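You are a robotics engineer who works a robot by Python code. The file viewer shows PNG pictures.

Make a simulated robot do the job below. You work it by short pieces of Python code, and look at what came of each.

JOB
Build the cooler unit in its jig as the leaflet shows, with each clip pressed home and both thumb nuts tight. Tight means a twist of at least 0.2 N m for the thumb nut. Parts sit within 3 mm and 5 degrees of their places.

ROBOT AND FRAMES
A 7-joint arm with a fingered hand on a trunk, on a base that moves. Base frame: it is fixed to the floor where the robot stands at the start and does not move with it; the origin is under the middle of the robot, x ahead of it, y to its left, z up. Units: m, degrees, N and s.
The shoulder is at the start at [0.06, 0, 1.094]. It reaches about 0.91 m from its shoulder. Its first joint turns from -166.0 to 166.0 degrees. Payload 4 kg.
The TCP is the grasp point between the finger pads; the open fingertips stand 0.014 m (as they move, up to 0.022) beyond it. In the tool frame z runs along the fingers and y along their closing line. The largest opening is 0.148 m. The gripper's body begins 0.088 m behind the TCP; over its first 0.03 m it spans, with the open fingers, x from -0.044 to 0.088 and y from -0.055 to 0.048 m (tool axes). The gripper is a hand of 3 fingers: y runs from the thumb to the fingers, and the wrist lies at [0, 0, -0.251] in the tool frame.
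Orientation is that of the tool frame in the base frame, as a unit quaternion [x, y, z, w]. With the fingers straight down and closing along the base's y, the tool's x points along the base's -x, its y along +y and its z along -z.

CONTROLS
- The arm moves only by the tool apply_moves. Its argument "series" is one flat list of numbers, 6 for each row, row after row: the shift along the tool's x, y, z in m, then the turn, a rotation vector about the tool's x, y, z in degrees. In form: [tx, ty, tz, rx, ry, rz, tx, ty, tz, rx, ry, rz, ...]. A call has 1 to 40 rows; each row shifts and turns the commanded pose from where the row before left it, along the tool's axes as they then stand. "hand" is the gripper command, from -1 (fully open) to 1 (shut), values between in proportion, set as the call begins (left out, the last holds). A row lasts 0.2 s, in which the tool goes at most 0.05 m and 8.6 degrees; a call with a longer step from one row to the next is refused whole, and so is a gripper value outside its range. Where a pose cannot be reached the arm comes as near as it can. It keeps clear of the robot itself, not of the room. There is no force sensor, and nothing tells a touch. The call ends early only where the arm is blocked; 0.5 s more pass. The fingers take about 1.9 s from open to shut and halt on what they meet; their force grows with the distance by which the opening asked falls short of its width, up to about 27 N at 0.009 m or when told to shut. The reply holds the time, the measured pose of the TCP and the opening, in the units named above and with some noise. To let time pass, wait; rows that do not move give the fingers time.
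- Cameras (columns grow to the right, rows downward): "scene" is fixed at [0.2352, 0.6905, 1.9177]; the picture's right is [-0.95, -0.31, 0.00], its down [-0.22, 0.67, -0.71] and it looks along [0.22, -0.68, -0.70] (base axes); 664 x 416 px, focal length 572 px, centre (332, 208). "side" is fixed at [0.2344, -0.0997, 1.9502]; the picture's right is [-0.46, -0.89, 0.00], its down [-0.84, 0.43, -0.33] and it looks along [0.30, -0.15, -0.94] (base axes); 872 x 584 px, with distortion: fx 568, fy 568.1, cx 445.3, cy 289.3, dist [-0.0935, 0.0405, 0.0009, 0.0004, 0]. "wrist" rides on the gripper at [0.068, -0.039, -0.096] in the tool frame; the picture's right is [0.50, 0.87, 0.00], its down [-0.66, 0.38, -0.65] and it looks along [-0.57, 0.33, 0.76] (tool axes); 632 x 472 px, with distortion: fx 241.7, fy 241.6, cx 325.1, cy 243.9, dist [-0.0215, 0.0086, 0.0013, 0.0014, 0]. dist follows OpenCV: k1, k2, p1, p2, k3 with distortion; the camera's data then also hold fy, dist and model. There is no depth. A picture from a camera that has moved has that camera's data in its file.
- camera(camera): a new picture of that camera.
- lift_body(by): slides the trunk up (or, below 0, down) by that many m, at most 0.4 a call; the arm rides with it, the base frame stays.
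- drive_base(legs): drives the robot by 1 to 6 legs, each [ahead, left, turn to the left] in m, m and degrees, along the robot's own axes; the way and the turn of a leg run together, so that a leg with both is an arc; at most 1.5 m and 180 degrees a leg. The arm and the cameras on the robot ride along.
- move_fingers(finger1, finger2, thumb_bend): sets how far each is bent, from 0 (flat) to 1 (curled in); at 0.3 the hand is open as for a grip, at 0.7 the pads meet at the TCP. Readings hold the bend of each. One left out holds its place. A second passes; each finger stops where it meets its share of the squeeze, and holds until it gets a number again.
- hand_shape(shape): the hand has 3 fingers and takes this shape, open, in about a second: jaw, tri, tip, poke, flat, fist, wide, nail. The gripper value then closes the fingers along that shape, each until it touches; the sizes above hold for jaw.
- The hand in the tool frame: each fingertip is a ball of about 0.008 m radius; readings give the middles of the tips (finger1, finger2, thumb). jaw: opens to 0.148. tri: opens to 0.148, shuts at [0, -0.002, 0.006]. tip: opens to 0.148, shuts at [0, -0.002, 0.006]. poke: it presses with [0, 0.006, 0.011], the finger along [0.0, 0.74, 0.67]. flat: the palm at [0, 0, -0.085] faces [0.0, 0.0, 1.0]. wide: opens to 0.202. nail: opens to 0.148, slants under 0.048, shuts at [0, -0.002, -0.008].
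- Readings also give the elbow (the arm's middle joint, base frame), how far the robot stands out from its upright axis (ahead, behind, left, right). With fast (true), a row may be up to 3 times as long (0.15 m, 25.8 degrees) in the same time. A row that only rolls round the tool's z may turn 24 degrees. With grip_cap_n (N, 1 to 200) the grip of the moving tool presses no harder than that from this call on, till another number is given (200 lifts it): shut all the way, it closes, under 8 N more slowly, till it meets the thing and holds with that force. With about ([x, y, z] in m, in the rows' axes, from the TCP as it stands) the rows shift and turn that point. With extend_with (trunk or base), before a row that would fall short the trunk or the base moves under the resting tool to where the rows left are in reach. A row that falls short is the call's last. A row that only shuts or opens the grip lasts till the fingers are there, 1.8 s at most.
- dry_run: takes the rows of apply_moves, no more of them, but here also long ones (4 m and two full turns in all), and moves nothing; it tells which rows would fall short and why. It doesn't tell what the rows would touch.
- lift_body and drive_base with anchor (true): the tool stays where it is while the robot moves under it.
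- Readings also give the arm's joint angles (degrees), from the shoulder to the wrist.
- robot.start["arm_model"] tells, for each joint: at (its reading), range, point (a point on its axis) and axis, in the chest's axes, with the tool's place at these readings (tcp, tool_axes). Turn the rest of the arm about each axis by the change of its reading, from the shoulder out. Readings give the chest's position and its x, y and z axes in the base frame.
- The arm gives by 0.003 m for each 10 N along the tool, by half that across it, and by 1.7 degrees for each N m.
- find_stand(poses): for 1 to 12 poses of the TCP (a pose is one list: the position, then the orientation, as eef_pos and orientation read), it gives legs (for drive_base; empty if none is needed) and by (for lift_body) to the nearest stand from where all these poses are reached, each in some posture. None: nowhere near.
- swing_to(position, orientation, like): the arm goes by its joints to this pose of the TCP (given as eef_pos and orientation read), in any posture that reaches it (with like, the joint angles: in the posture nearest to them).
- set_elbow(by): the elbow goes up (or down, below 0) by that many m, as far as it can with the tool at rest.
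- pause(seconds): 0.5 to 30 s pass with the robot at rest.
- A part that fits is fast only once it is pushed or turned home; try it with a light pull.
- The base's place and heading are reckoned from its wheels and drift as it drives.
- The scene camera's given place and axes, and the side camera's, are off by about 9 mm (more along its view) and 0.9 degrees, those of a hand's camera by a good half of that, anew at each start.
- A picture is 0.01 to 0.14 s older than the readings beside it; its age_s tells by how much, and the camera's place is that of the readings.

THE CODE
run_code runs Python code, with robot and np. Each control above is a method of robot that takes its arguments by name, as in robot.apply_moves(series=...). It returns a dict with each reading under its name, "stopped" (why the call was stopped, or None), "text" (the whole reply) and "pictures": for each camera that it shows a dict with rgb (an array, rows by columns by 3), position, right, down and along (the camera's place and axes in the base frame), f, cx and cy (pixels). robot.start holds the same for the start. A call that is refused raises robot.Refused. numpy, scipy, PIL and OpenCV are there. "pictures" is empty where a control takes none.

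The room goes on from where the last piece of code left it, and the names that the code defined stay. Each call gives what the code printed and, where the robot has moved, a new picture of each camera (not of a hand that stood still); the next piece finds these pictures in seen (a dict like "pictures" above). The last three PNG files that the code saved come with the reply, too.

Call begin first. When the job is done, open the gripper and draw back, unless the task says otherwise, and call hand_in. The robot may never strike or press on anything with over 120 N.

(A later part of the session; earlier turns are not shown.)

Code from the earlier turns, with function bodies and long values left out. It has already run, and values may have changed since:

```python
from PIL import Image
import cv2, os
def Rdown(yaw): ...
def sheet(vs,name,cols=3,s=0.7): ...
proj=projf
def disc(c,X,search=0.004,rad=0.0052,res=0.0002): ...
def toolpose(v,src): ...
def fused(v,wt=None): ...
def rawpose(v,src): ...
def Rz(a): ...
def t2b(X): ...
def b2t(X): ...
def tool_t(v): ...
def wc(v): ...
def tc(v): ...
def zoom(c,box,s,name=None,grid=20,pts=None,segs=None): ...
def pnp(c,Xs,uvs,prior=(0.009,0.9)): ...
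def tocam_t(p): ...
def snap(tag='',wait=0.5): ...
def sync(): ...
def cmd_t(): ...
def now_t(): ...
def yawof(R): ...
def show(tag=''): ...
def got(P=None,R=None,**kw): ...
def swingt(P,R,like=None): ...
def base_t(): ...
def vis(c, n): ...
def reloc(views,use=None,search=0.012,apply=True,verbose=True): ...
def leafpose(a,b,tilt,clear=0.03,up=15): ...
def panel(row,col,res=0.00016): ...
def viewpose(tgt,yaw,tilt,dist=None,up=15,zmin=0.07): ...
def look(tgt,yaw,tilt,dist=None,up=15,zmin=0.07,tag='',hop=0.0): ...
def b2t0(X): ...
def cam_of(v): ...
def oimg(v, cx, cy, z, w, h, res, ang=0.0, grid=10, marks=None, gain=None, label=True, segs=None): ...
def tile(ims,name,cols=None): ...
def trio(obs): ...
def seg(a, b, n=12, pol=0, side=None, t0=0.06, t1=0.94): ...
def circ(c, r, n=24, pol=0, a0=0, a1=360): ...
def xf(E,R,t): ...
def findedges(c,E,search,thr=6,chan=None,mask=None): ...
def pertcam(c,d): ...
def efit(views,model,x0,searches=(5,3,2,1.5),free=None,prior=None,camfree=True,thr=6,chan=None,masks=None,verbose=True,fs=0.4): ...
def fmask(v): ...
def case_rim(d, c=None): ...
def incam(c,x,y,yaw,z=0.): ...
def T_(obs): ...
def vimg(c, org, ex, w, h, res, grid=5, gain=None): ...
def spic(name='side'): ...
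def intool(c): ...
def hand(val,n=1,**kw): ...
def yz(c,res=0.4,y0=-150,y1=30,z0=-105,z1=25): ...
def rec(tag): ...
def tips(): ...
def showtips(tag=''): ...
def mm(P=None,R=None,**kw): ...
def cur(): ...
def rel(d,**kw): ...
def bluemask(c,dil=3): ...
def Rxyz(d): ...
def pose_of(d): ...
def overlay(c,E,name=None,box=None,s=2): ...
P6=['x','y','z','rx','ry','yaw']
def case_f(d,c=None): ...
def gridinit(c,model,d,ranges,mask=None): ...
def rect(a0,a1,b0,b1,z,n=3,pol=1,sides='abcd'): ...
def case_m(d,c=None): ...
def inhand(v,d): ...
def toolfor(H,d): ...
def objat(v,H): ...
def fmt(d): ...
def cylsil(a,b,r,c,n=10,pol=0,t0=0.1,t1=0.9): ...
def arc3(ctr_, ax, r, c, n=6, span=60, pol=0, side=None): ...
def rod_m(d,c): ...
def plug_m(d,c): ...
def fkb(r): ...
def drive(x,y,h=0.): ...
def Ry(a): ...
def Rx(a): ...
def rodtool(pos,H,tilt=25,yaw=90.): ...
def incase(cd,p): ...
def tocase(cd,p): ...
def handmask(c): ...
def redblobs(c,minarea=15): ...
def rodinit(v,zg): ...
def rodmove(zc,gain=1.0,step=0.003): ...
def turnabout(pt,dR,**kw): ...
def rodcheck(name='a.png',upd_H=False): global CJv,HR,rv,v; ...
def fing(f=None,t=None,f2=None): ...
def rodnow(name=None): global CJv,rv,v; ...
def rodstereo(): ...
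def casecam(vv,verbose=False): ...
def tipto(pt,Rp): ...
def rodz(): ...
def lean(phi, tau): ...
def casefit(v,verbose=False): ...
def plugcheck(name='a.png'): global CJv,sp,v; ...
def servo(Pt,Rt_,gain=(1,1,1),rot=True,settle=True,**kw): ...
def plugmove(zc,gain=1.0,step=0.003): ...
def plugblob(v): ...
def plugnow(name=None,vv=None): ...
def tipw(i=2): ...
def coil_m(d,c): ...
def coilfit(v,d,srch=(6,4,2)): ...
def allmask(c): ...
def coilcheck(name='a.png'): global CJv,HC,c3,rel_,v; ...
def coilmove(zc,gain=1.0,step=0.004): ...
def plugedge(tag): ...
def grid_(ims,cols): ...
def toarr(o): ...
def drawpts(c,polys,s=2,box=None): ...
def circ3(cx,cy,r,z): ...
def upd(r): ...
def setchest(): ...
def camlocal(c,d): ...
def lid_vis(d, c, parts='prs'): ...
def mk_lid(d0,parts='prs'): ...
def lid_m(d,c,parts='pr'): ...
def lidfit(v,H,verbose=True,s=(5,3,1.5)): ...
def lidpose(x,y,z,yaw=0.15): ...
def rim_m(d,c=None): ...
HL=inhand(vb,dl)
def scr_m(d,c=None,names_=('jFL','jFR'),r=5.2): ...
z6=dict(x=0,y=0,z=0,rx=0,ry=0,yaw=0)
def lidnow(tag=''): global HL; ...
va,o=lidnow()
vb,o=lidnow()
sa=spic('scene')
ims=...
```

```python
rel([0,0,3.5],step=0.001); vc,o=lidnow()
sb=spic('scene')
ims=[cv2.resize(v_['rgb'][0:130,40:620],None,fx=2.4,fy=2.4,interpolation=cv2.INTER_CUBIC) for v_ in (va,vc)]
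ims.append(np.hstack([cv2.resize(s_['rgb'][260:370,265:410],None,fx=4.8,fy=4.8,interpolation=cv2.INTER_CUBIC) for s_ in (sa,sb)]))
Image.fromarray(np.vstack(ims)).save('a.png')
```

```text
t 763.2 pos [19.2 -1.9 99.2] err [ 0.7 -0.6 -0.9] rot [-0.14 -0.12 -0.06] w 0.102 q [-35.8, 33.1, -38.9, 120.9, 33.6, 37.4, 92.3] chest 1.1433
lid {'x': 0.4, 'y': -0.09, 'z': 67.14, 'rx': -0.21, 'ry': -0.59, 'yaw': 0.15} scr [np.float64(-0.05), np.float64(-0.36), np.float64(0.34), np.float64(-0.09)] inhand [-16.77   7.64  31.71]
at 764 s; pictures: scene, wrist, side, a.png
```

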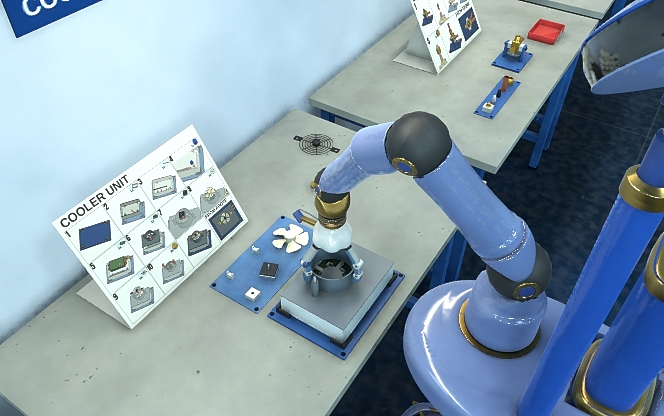

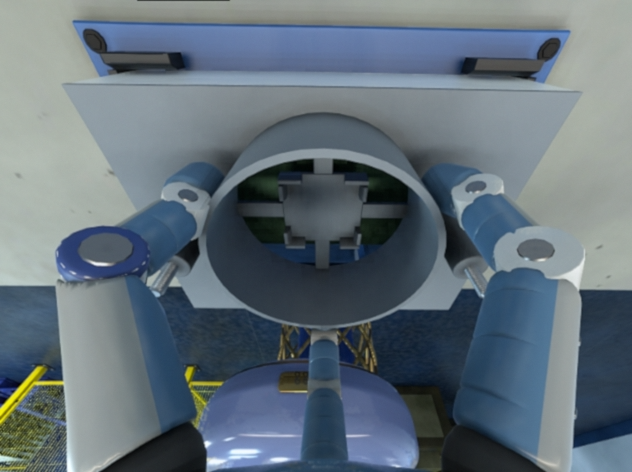

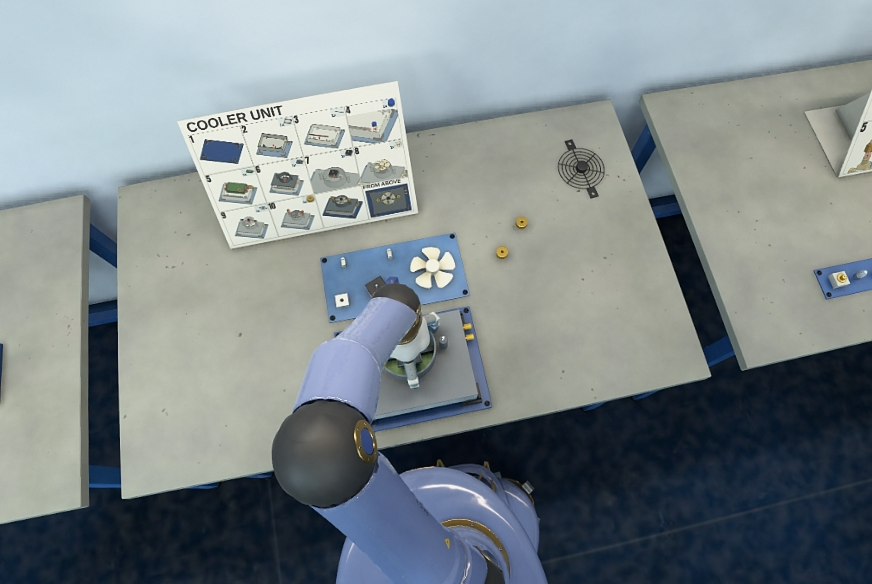

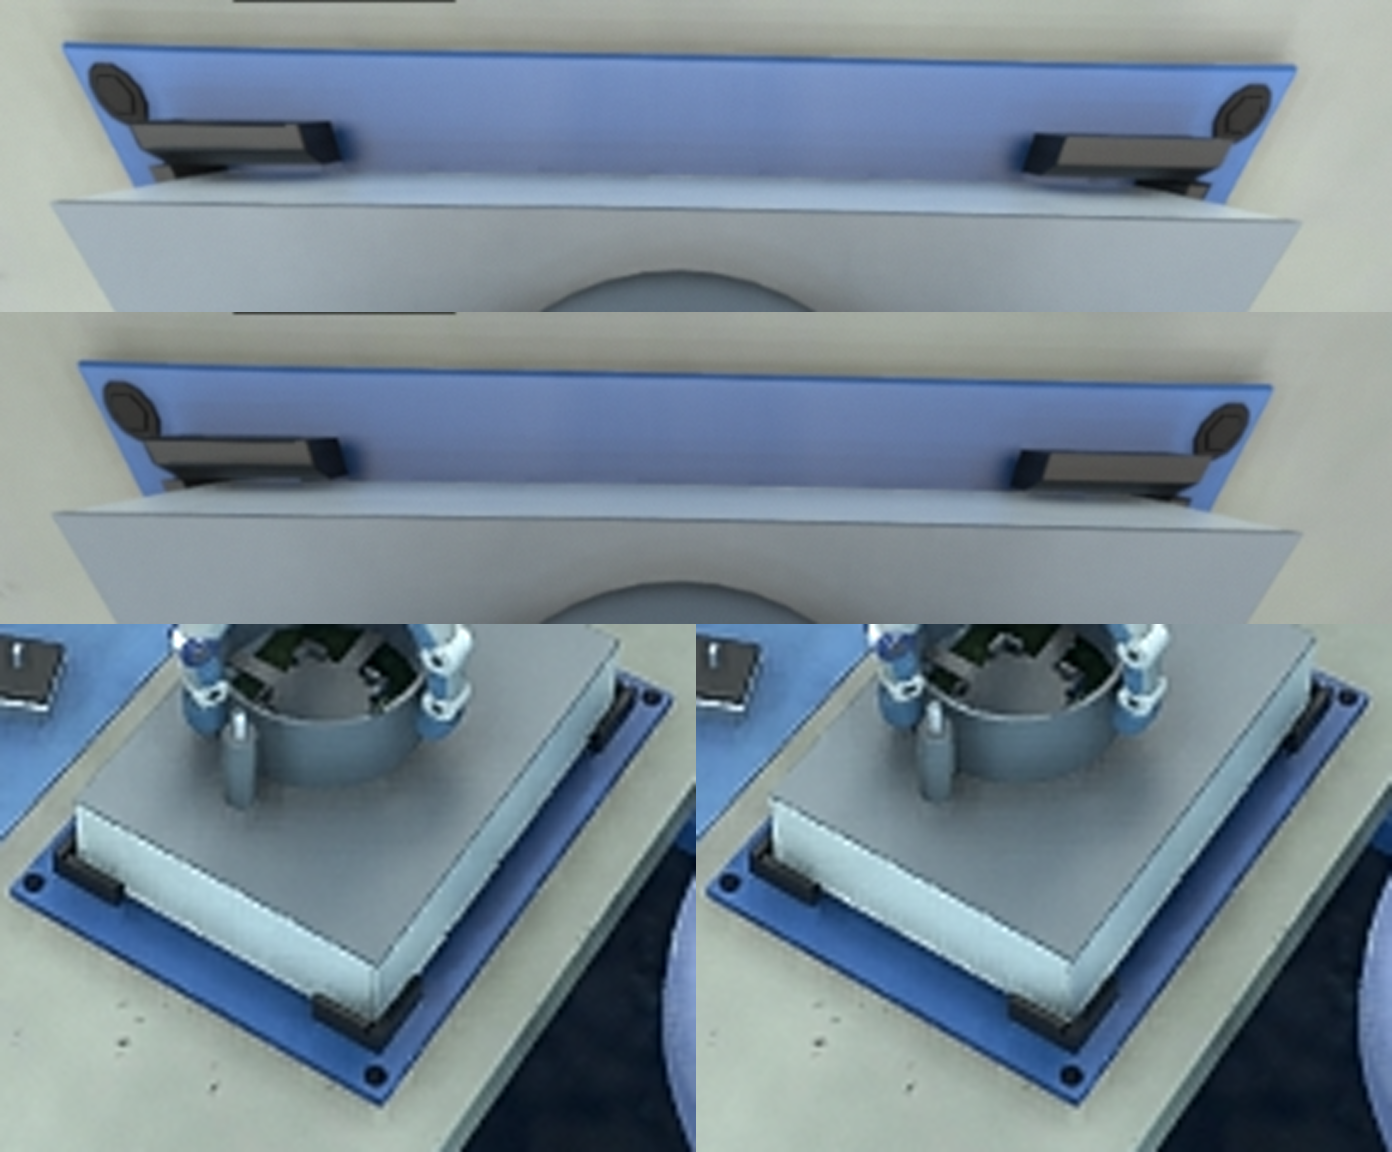

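```python
rel([-0.6,0.3,-4.5],step=0.001); vc,o=lidnow()
rel([0,0,-1.5],step=0.001); vc,o=lidnow()
rel([0,0,1.0],step=0.001)
hand(-0.75); hand(-1,grip_cap_n=200); showtips()
v=snap('lid released')
dl=efit([v['id']],mk_lid(o,'pr'),{k:o[k] for k in P6},searches=(4,2,1.5),camfree=False)
ds=efit([v['id']],scr_m,dict(z6,r=5.8),searches=(3,2,1.5),free=['x','y','z','yaw'],camfree=False)
LJ={k:dl[k]-(ds[k] if k in ('x','y','z','yaw') else 0) for k in P6}; print(fmt(LJ))
rel([0,0,80])
```

```text
t 765.3 pos [17.9 -1.1 95. ] err [ 0.  -0.1 -0.6] rot [-0.05  0.08 -0.04] w 0.102 q [-35.4, 33.6, -38.3, 121.0, 34.1, 37.0, 91.9] chest 1.1434
lid {'x': -0.69, 'y': 0.22, 'z': 63.23, 'rx': -0.07, 'ry': -0.15, 'yaw': 0.16} scr [np.float64(-0.34), np.float64(0.22), np.float64(0.15), np.float64(-0.05)] inhand [-16.92   7.8   31.55]
 t 766.7 pos [18.3 -0.9 94.7] err [0.5 0.1 0.6] rot [-0.02  0.06 -0.01] w 0.1021 q [-35.3, 33.7, -38.2, 120.9, 34.2, 37.0, 91.8] chest 1.1435
lid {'x': -0.6, 'y': 0.32, 'z': 63.25, 'rx': -0.08, 'ry': -0.17, 'yaw': 0.03} scr [np.float64(-0.02), np.float64(0.37), np.float64(0.12), np.float64(-0.04)] inhand [-16.92   7.63  31.26]
 t 767.9 pos [18.5 -1.  95.2] err [ 0.7 -0.   0.1] rot [-0.05  0.01 -0.02] w 0.1024 q [-35.4, 33.6, -38.3, 120.9, 34.1, 37.0, 91.9] chest 1.1433
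 w 0.1481 r [81.8 82.5 82.5] tips [[71.1, 40.5, 6.0], [-71.4, 41.3, 6.7], [0.5, -82.5, 6.4]]
{'x': (-0.44, 0.06), 'y': (0.12, 0.05), 'z': (63.41, 0.06), 'rx': (-0.02, 0.04), 'ry': (-0.07, 0.06), 'yaw': (-0.2, 0.06)} [(210, 159, 0.25)]
{'x': (0.34, 0.08), 'y': (-0.24, 0.09), 'z': (0.15, 0.11), 'yaw': (-0.08, 0.03)} [(210, 38, 0.15)]
{'x': -0.78, 'y': 0.36, 'z': 63.25, 'rx': -0.02, 'ry': -0.07, 'yaw': -0.11}
 t 771.7 pos [ 18.3  -1.3 175.6] err [ 0.5 -0.3  0.4] rot [-0.1  -0.06 -0.12] w 0.1481 q [-43.2, 23.9, -47.3, 118.3, 23.2, 47.7, 100.8] chest 1.1433
at 772 s; pictures: scene, wrist, side
```

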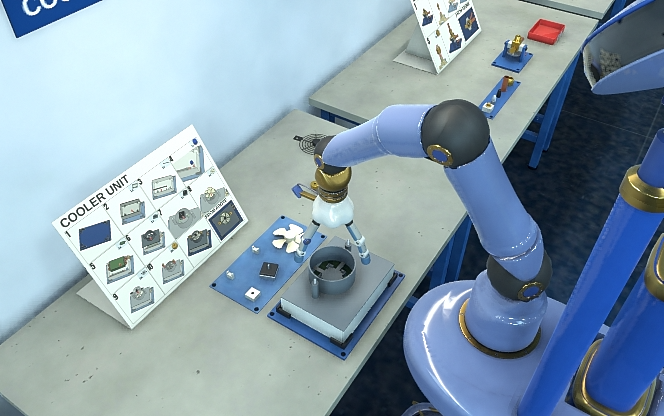

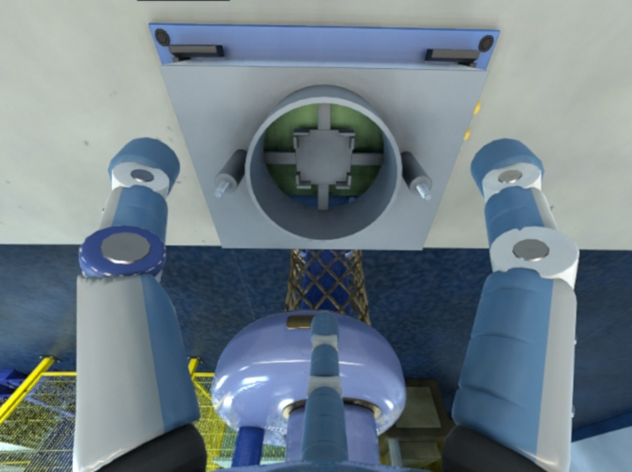

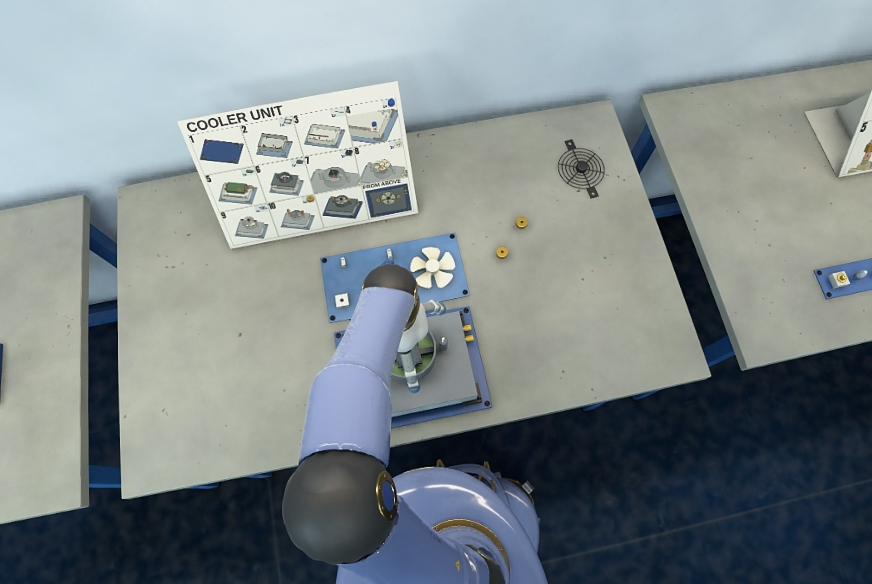

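```python
mm([120,20,175],Rdown(-120))
mm([150,20,150],Rdown(-60))
mm([185,20,70],Rdown(-40)); m1=snap('motor')
mm([185,25,60],Rdown(-110)); m2=snap('motor')
mm([190,20,110],Rdown(-110))
mm([195,0,110],Rdown(-20))
mm([195,0,110],Rdown(50))
mm([195,10,65],Rdown(50)); m3=snap('motor')
mm([205,-70,75],Rdown(30)); m4=snap('fan')
sheet([m1,m2,m3,m4],'a.png',cols=2,s=1.0)
```

```text
t 775.1 pos [120.6  20.2 175.7] err [0.6 0.2 0.7] rot [-0.23  0.06 -0.2 ] w 0.1481 q [-21.1, 33.3, -21.7, 94.9, 14.2, 54.6, 23.8] chest 1.1434
 t 777.6 pos [151.6  19.7 149.9] err [ 1.6 -0.3 -0.1] rot [-0.16 -0.15 -0.2 ] w 0.1481 q [-10.2, 38.5, -7.8, 88.3, 5.8, 53.4, -29.9] chest 1.1432
 t 778.9 pos [185.4  20.   70. ] err [ 0.4 -0.  -0. ] rot [-0.11  0.27 -0.22] w 0.1481 q [-5.8, 51.4, -2.1, 79.4, 2.0, 49.5, -47.3] chest 1.1432
 t 782.1 pos [185.9  23.9  60.3] err [ 0.9 -1.1  0.3] rot [-0.11  0.24 -0.3 ] w 0.1481 q [-16.6, 54.0, -18.8, 79.2, 19.7, 50.3, 11.9] chest 1.1434
 t 783.5 pos [190.3  20.2 110.5] err [0.3 0.2 0.5] rot [-0.04  0.22 -0.22] w 0.1481 q [-16.6, 49.7, -19.8, 77.5, 18.1, 56.1, 12.6] chest 1.1434
 t 786.8 pos [195.8  -0.3 110.7] err [ 0.8 -0.3  0.7] rot [-0.25  0.03 -0.19] w 0.1481 q [-2.3, 48.7, 0.2, 76.3, -0.5, 55.0, -67.8] chest 1.143
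 t 789.6 pos [195.7  -1.  111.6] err [ 0.7 -1.   1.6] rot [-0.26  0.18 -0.1 ] w 0.1481 q [7.7, 50.0, 16.8, 75.8, -15.7, 56.6, -128.5] chest 1.143
 t 790.5 pos [195.    8.7  65.8] err [-0.  -1.3  0.8] rot [-0.25  0.3  -0.34] w 0.1481 q [6.3, 54.4, 16.0, 76.2, -16.8, 52.0, -126.6] chest 1.143
 t 792.3 pos [204.5 -69.7  74.6] err [-0.5  0.3 -0.4] rot [ 0.09 -0.05 -0.12] w 0.1481 q [11.0, 54.5, 10.8, 73.0, -10.8, 53.4, -118.8] chest 1.1438
at 793 s; pictures: scene, wrist, side, a.png
```

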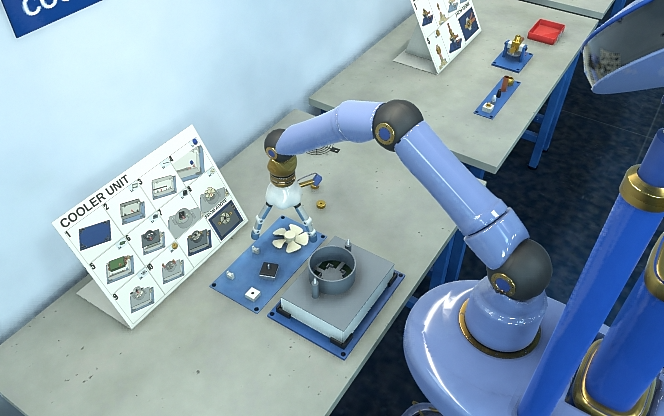

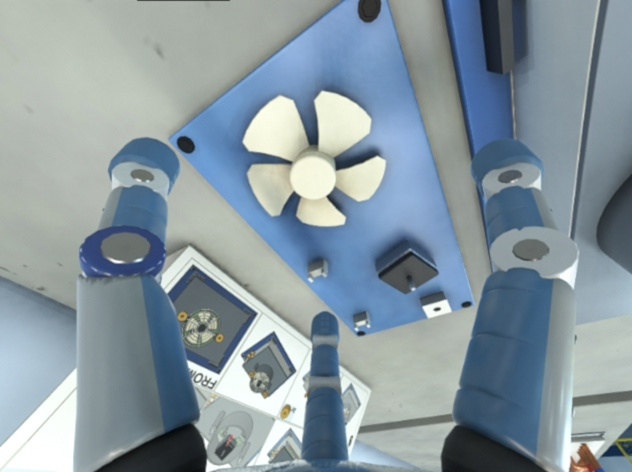

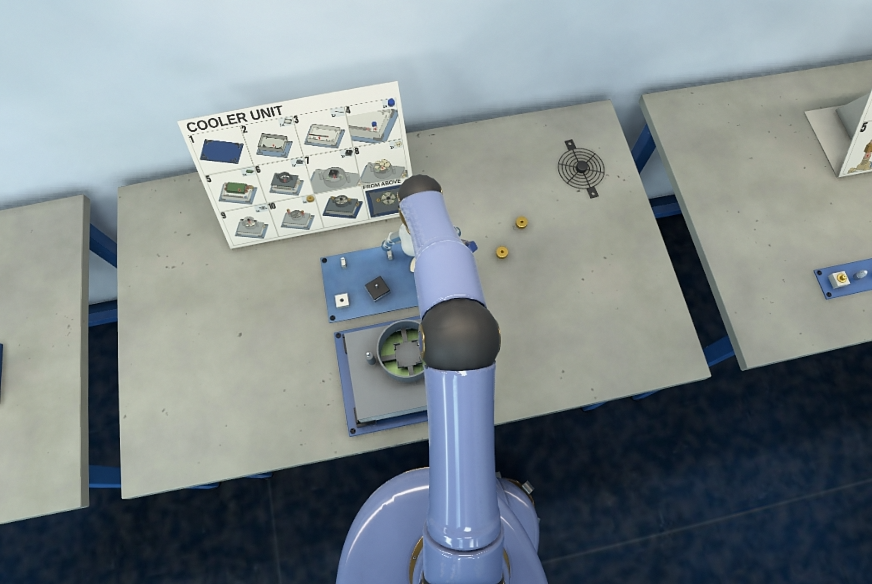

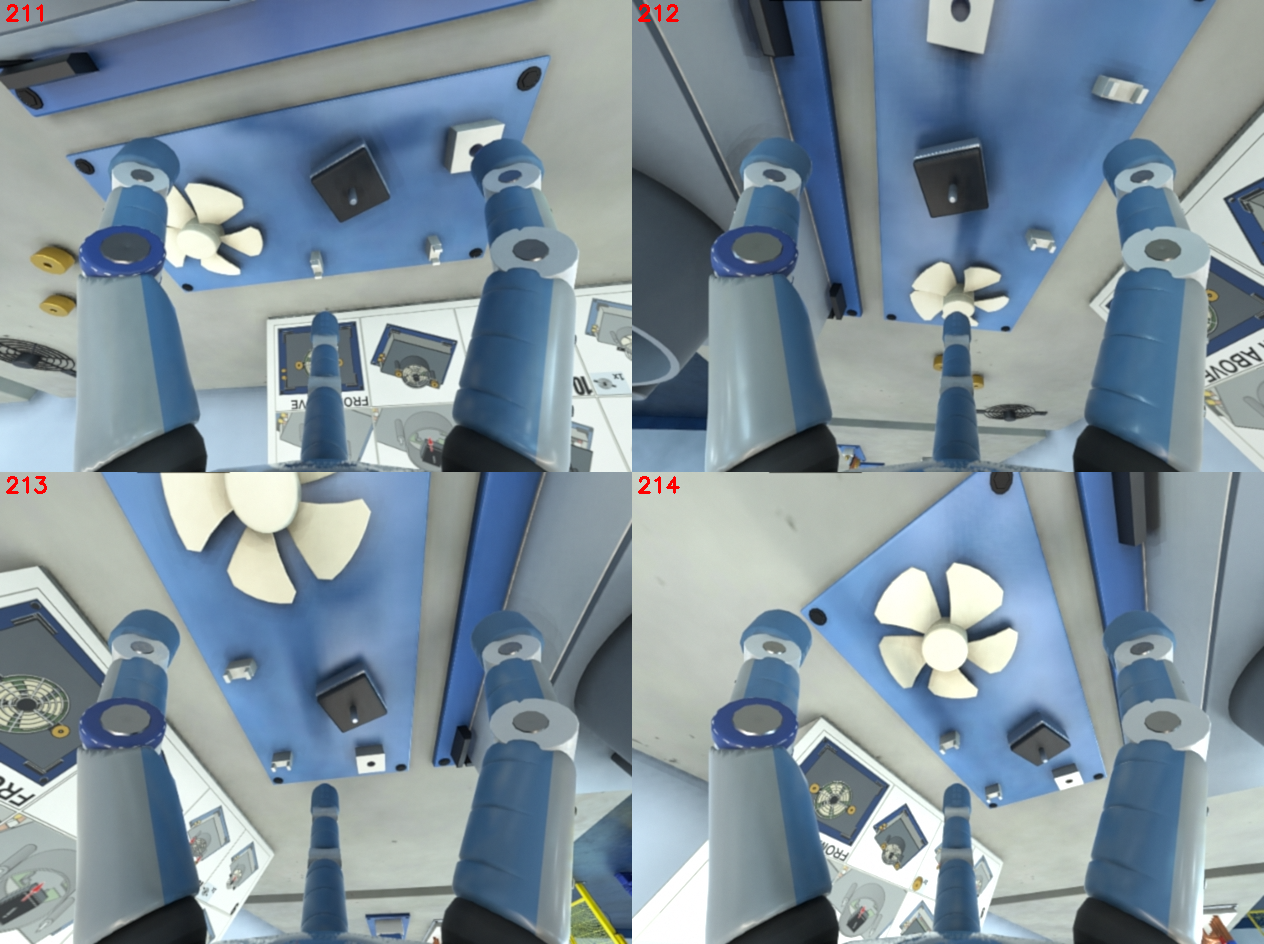

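```python
ims=[oimg(i,180,37,23,80,80,0.18,grid=10,gain=1.8) for i in (211,212,213,214,31,34)]
tile(ims,'a.png',cols=3)
ims=[]
for i in (211,212,213,31,28,34):
    c=wc(i); u=proj(c,np.array([0.18,0.037,0.02])); u=np.array(u).ravel()
    x0,y0=int(u[0])-55,int(u[1])-55
    cr=c['rgb'][max(y0,0):y0+110,max(x0,0):x0+110][::-1,::-1]
    cr=(((cr/255.)**0.65)*255).astype(np.uint8)
    ims.append(cv2.resize(cr,(440,440),interpolation=cv2.INTER_CUBIC))
Image.fromarray(grid_(ims,3)).save('b.png')
```

```text
Traceback (most recent call last):
  File "code116", line 1, in <module>
    ims=[oimg(i,180,37,23,80,80,0.18,grid=10,gain=1.8) for i in (211,212,213,214,31,34)]
         ~~~~^^^^^^^^^^^^^^^^^^^^^^^^^^^^^^^^^^^^^^^^^
  File "code23", line 10, in oimg
    lo,hi=gain; im=(np.clip((im.astype(float)-lo)/(hi-lo),0,1)*255).astype(np.uint8)
    ^^^^^
TypeError: cannot unpack non-iterable float object
at 793 s; pictures: none, as the robot has not moved
```

```python
ims=[oimg(i,180,37,23,80,80,0.18,grid=10,gain=(0,170)) for i in (211,212,213,214,31,34)]
tile(ims,'a.png',cols=3)
ims=[]
for i in (211,212,213,31,28,34):
    c=wc(i); u=proj(c,np.array([0.18,0.037,0.02])); u=np.array(u).ravel()
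    x0,y0=int(u[0])-55,int(u[1])-55
    cr=c['rgb'][max(y0,0):y0+110,max(x0,0):x0+110][::-1,::-1]
    cr=(((cr/255.)**0.65)*255).astype(np.uint8)
    ims.append(cv2.resize(cr,(440,440),interpolation=cv2.INTER_CUBIC))
Image.fromarray(grid_(ims,3)).save('b.png')
```

```text
at 793 s; pictures: a.png, b.png
```

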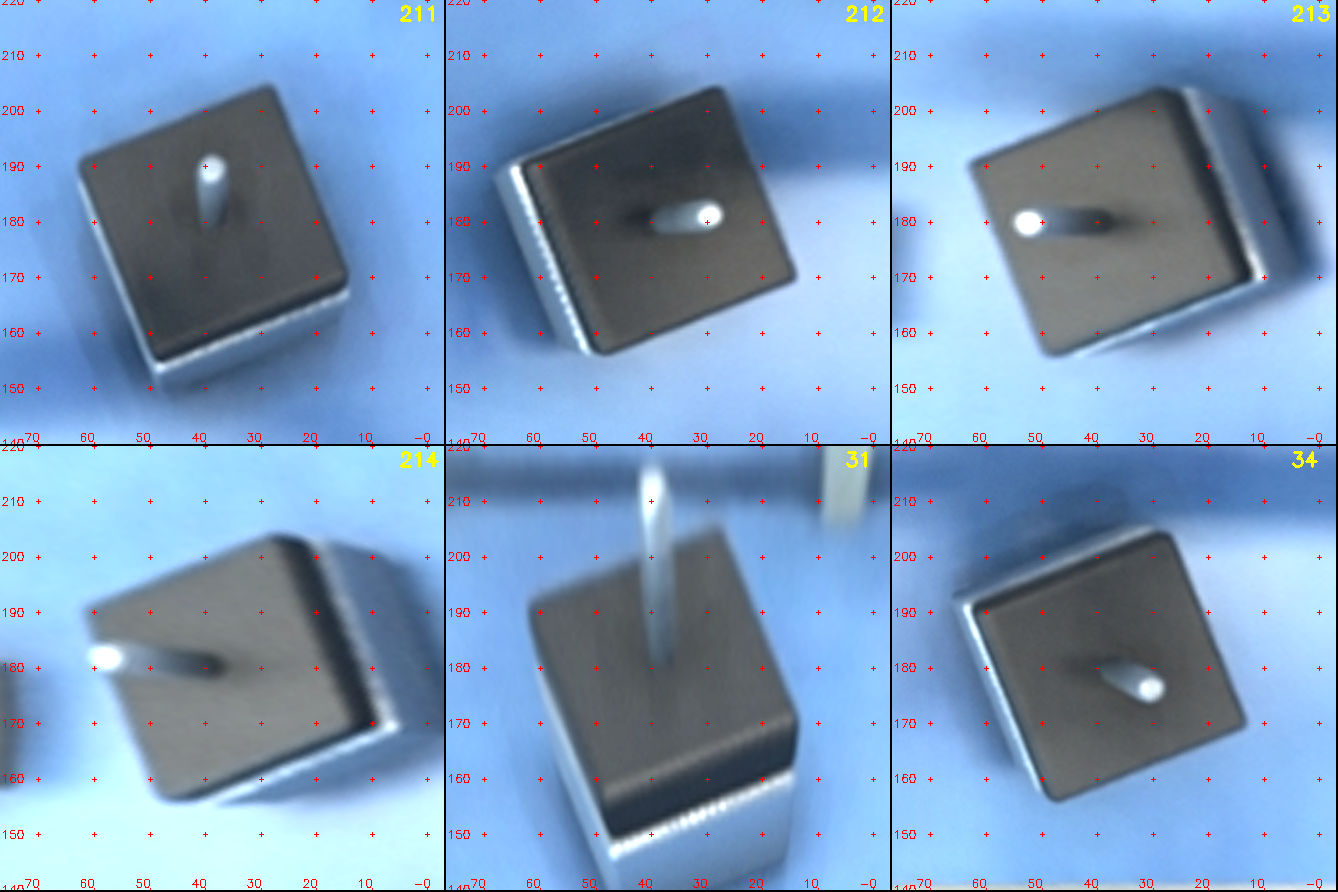

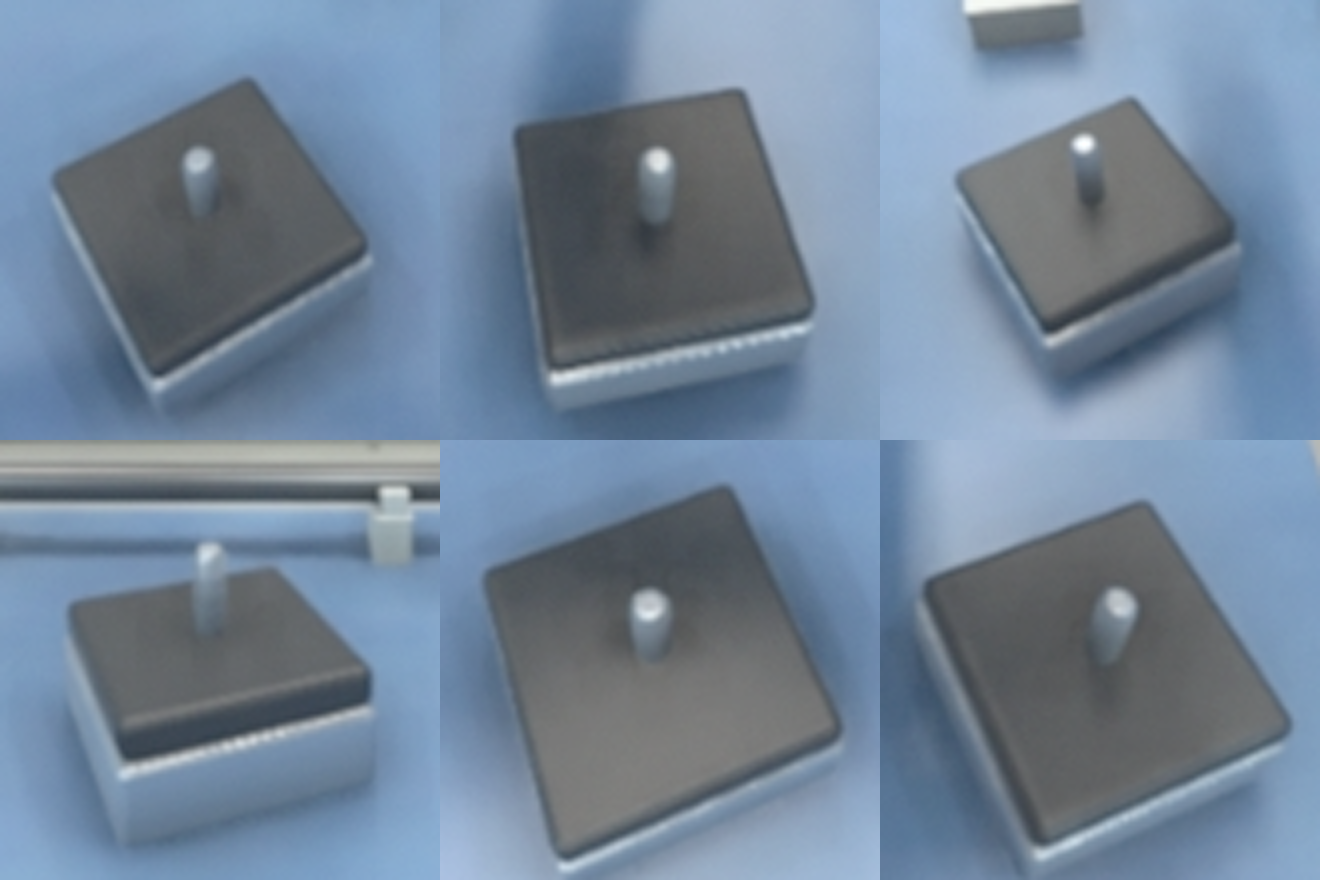

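```python
MG=dict(wc=38.0,zc=19.5,wb=40.0,zb=14.0,rs=2.5,zs=34.0)
def motor_m(d,c,parts='tbs'):
    g=dict(MG); g.update({k:d[k] for k in d if k in MG})
    cl=camlocal(c,d); C_=cl['position']*1000; E=[]
    h=g['wc']/2; hb=g['wb']/2
    for n_ in ([1,0],[0,1],[-1,0],[0,-1]):
        n_=np.array(n_,float); t_=np.array([-n_[1],n_[0]])
        facing=C_[:2]@n_-h
        def S_(hh,z,pol,n=8): return seg([*(n_*hh-t_*hh),z],[*(n_*hh+t_*hh),z],n=n,side=[*n_,0],pol=pol,t0=0.1,t1=0.9)
        if facing<-10 and 't' in parts: E.append(S_(h,g['zc'],-1))
        if facing>10 and 'b' in parts: E.append(S_(h,g['zb'],-1))
        if facing>25 and 'f' in parts: E.append(S_(hb,0,0))
    if 's' in parts:
        E.append(cylsil([0,0,g['zc']+4],[0,0,g['zs']-1],g['rs'],cl,n=5))
    return xf(np.vstack(E),*pose_of(d))
def fixvis(model,d0,**kw):
    return lambda d,c: model(d,c,**kw)
dm=dict(x=180.3,y=37.8,z=4.0,rx=0,ry=0,yaw=21.5,wc=38.0,zc=19.5,zb=14.0,rs=2.5)
MOT=efit([211,212,213,214,182,183],lambda d,c:motor_m(d,c),dm,searches=(2.5,1.5),free=['x','y','yaw','wc','zc','zb','rs'])
ims=[]
for i in (211,212,213):
    c=wc(i); u=np.array(proj(c,np.array([0.18,0.037,0.02]))).ravel().astype(int)
    ims.append(overlay(i,motor_m(MOT,c,'tbsf'),box=(u[0]-55,u[1]-55,u[0]+55,u[1]+55),s=4))
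tile(ims,'a.png',cols=3)
print(trio([(211,189.5,39,23),(212,181,29.7,23),(213,180,52.3,23),(214,182,58,23)]))
```

```text
Traceback (most recent call last):
  File "code118", line 19, in <module>
    MOT=efit([211,212,213,214,182,183],lambda d,c:motor_m(d,c),dm,searches=(2.5,1.5),free=['x','y','yaw','wc','zc','zb','rs'])
  File "code24", line 50, in efit
    s=least_squares(f,z,diff_step=None,max_nfev=25); z=s.x
  File "code24", line 46, in f
    d=par(z); r=[((proj(c,model(d,c0)[ok,:3]/1e3)-e[ok])*n[ok]).sum(1) for c,c0,(e,n,ok) in zip(cs(z),cams,ob)]
                          ~~~~~~~~~~~^^^^^^^
IndexError: boolean index did not match indexed array along axis 0; size of axis is 34 but size of corresponding boolean axis is 42
at 793 s; pictures: none, as the robot has not moved
```

```python
def motor_m(d,c,parts='tbs',ref=None):
    g=dict(MG); g.update({k:d[k] for k in d if k in MG})
    cl=camlocal(c,d); C_=camlocal(c,ref or d)['position']*1000; E=[]
    h=g['wc']/2; hb=g['wb']/2
    for n_ in ([1,0],[0,1],[-1,0],[0,-1]):
        n_=np.array(n_,float); t_=np.array([-n_[1],n_[0]])
        facing=C_[:2]@n_-19
        def S_(hh,z,pol,n=10): return seg([*(n_*hh-t_*hh),z],[*(n_*hh+t_*hh),z],n=n,side=[*n_,0],pol=pol,t0=0.1,t1=0.9)
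        if facing<-10 and 't' in parts: E.append(S_(h,g['zc'],-1))
        if facing>10 and 'b' in parts: E.append(S_(h,g['zb'],-1))
        if facing>25 and 'f' in parts: E.append(S_(hb,0,0))
    if 's' in parts:
        E.append(cylsil([0,0,g['zc']+4],[0,0,g['zs']-1],g['rs'],cl,n=5))
    return xf(np.vstack(E),*pose_of(d))
MOT=efit([211,212,213,214,182,183],lambda d,c:motor_m(d,c,ref=dm),dm,searches=(2.5,1.5),free=['x','y','yaw','wc','zc','zb','rs'])
ims=[]
for i in (211,212,213):
    c=wc(i); u=np.array(proj(c,np.array([0.18,0.037,0.02]))).ravel().astype(int)
    ims.append(overlay(i,motor_m(MOT,c,'tbsf'),box=(u[0]-55,u[1]-55,u[0]+55,u[1]+55),s=4))
tile(ims,'a.png',cols=3)
print(trio([(211,189.5,39,23),(212,181,29.7,23),(213,180,52.3,23),(214,182,58,23)]))
```

```text
{'x': (179.31, 0.27), 'y': (37.93, 0.25), 'yaw': (21.62, 0.35), 'wc': (32.78, 0.34), 'zc': (21.59, 0.67), 'zb': (6.55, 0.55), 'rs': (2.32, 0.07)} [(211, 17, 0.09), (212, 24, 0.13), (213, 30, 0.19), (214, 29, 0.2), (182, 20, 0.12), (183, 26, 0.07)]
(array([180.1,  38.5,  37.8]), [array([-0.4, -0.5]), array([ 0.3, -0.2]), array([-0.2, -0.4]), array([0.2, 0.6])])
at 793 s; pictures: a.png
```

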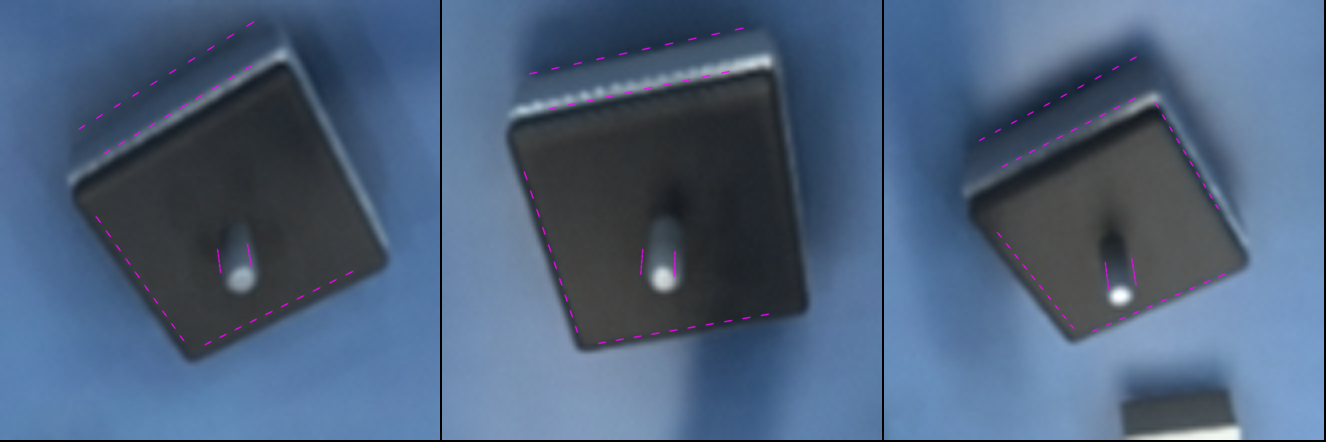

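```python
def motor_m(d,c,parts='tbs',ref=None):
    g=dict(MG); g.update({k:d[k] for k in d if k in MG})
    cl=camlocal(c,d); C_=camlocal(c,ref or d)['position']*1000; E=[]
    h=g['wc']/2; hb=g['wb']/2
    for n_ in ([1,0],[0,1],[-1,0],[0,-1]):
        n_=np.array(n_,float); t_=np.array([-n_[1],n_[0]])
        facing=C_[:2]@n_-19
        def S_(hh,z,pol,n=10): return seg([*(n_*hh-t_*hh),z],[*(n_*hh+t_*hh),z],n=n,side=[*n_,0],pol=pol,t0=0.1,t1=0.9)
        if facing<-10 and 't' in parts: E.append(S_(h,g['zc'],1))
        if facing>0 and 'b' in parts: E.append(S_(h,g['zb'],1))
        if facing>25 and 'f' in parts: E.append(S_(hb,0,0))
    if 's' in parts:
        E.append(cylsil([0,0,g['zc']+4],[0,0,g['zs']-1],g['rs'],cl,n=5))
    return xf(np.vstack(E),*pose_of(d))
MOT=efit([211,212,213,214,182,183],lambda d,c:motor_m(d,c,ref=dm),dm,searches=(2.5,1.5),free=['x','y','yaw','wc','zc','zb','rs'])
ims=[]
for i in (211,212,213):
    c=wc(i); u=np.array(proj(c,np.array([0.18,0.037,0.02]))).ravel().astype(int)
    ims.append(overlay(i,motor_m(MOT,c,'tbsf'),box=(u[0]-55,u[1]-55,u[0]+55,u[1]+55),s=4))
tile(ims,'a.png',cols=3)
```

```text
{'x': (180.05, 0.26), 'y': (37.95, 0.25), 'yaw': (21.68, 0.18), 'wc': (38.24, 0.17), 'zc': (18.97, 0.46), 'zb': (14.55, 0.46), 'rs': (2.35, 0.06)} [(211, 47, 0.07), (212, 39, 0.08), (213, 46, 0.07), (214, 46, 0.12), (182, 49, 0.13), (183, 50, 0.1)]
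at 793 s; pictures: a.png
```

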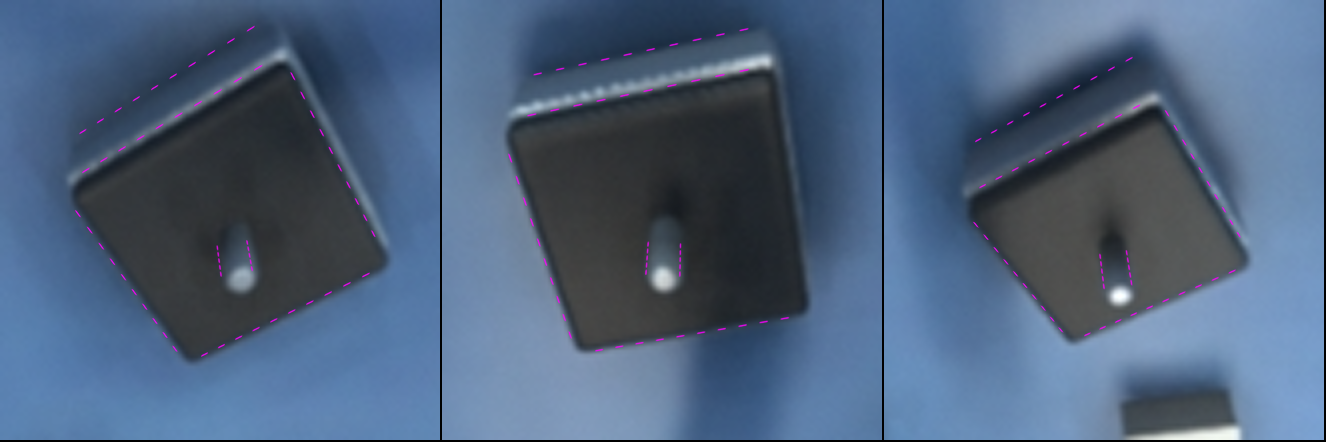

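```python
MG.update(wc=38.24,zc=19.0,zb=14.55,rs=2.4)
MOT={k:MOT[k] for k in P6}
Rg=Rdown(-8.3)
rel([0,0,25])
hand(0.7); showtips()
mm([180.05,37.95,90],Rg)
mm([180.05,37.95,50],Rg,step=0.015)
v=snap('motor pre'); showtips()
d=efit([v['id']],lambda d,c:motor_m(d,c,ref=MOT),dict(MOT),searches=(3,1.5),free=['x','y','yaw'],camfree=False)
overlay(v['id'],motor_m(d,wc(v),'tbsf'),'a.png',box=(160,100,490,340),s=4)
```

```text
t 793.4 pos [206.2 -68.9  99.2] err [ 1.2  1.1 -0.8] rot [ 0.08 -0.07 -0.03] w 0.1481 q [11.1, 52.4, 11.3, 72.3, -10.6, 56.2, -118.9] chest 1.1437
 w 0.0207 r [16.9 15.5 18.7] tips [[14.5, 8.6, 5.4], [-12.9, 8.6, 5.5], [-0.4, -18.7, 6.0]]
 t 798.2 pos [181.9  38.3  91.5] err [1.9 0.4 1.5] rot [ 0.14  0.1  -0.34] w 0.0223 q [-4.4, 48.8, 3.0, 80.2, -2.7, 51.1, -74.0] chest 1.1438
 t 799.1 pos [181.5  37.9  50.8] err [ 1.4 -0.   0.8] rot [ 0.19  0.17 -0.09] w 0.0223 q [-4.3, 53.0, 3.1, 80.2, -3.1, 47.0, -74.0] chest 1.1438
 w 0.0223 r [19.9 18.6 19.2] tips [[16.7, 10.8, 5.8], [-16.0, 9.4, 5.6], [-0.6, -19.2, 5.5]]
{'x': (180.23, 0.1), 'y': (37.97, 0.14), 'yaw': (21.75, 0.5)} [(215, 33, 0.15)]
at 800 s; pictures: scene, wrist, side, a.png
```

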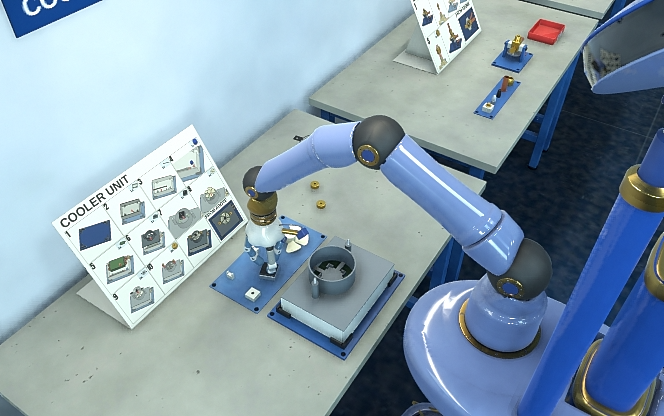

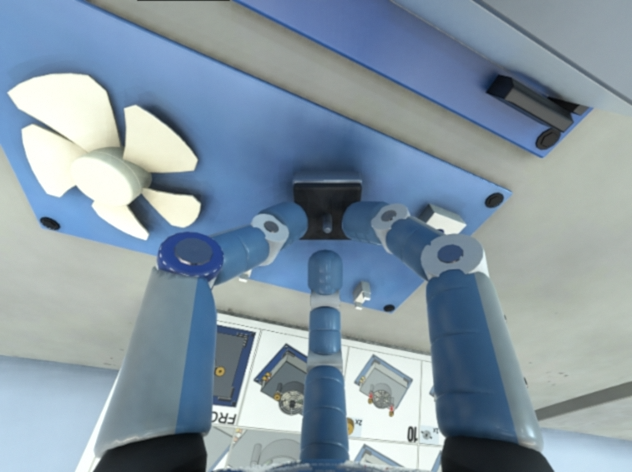

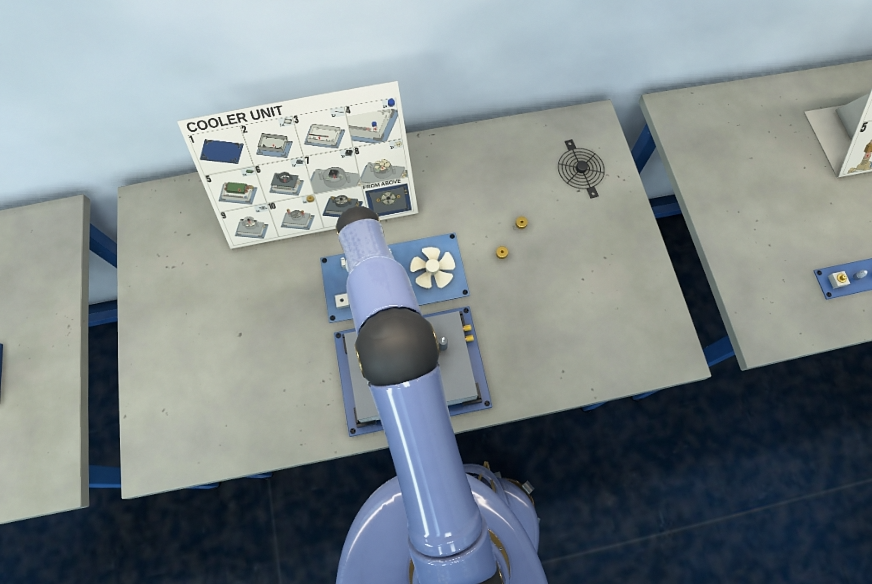

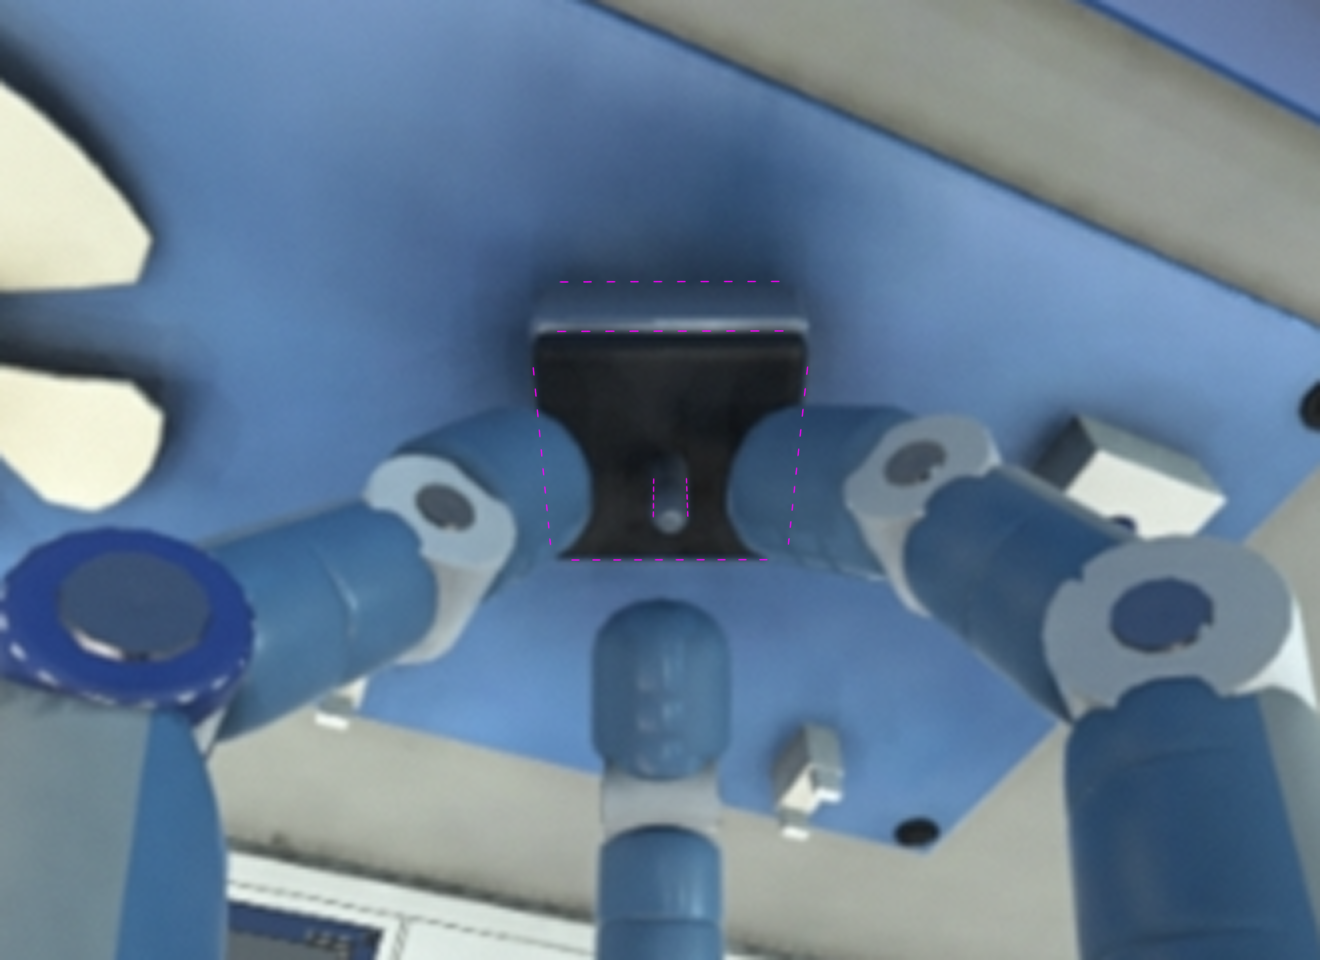

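```python
rel([-1.2,0,-8],step=0.004)
def motnow(d0,free=('x','y','yaw'),parts='tbs',s=(3,1.5),verbose=False):
    v=snap('motor')
    d=efit([v['id']],lambda d,c:motor_m(d,c,parts,ref=d0),dict(d0),searches=s,free=list(free),camfree=False,verbose=verbose)
    p,R=tool_t(v); print('motor',fmt(d),'tcp',(p*1000).round(1))
    return v,d
v,d=motnow(MOT)
p,R=tool_t(v); e=np.array([d['x'],d['y'],39.2])-p*1000
rel(e*[0.7,0.7,1],step=0.002)
v,d=motnow(MOT); showtips()
overlay(v['id'],motor_m(d,wc(v),'tbsf'),'a.png',box=(230,150,420,300),s=6)
```

```text
t 800.5 pos [179.8  37.9  42.1] err [ 1.  -0.   0.1] rot [ 0.19  0.16 -0.1 ] w 0.0223 q [-4.3, 53.8, 3.1, 80.5, -3.2, 45.9, -73.9] chest 1.1438
motor {'x': 179.88, 'y': 38.04, 'z': 4.0, 'rx': 0.0, 'ry': 0.0, 'yaw': 21.55} tcp [179.5  37.7  42. ]
 t 801.8 pos [179.9  38.3  38.9] err [ 0.8  0.1 -0.2] rot [ 0.21  0.13 -0.1 ] w 0.0224 q [-4.3, 54.1, 3.1, 80.5, -3.2, 45.6, -73.9] chest 1.1438
motor {'x': 179.75, 'y': 38.16, 'z': 4.0, 'rx': 0.0, 'ry': 0.0, 'yaw': 21.74} tcp [179.6  38.2  38.9]
 w 0.0226 r [19.9 18.6 19.2] tips [[16.7, 10.8, 5.8], [-16.0, 9.4, 5.6], [-0.6, -19.2, 5.5]]
at 802 s; pictures: scene, wrist, side, a.png
```

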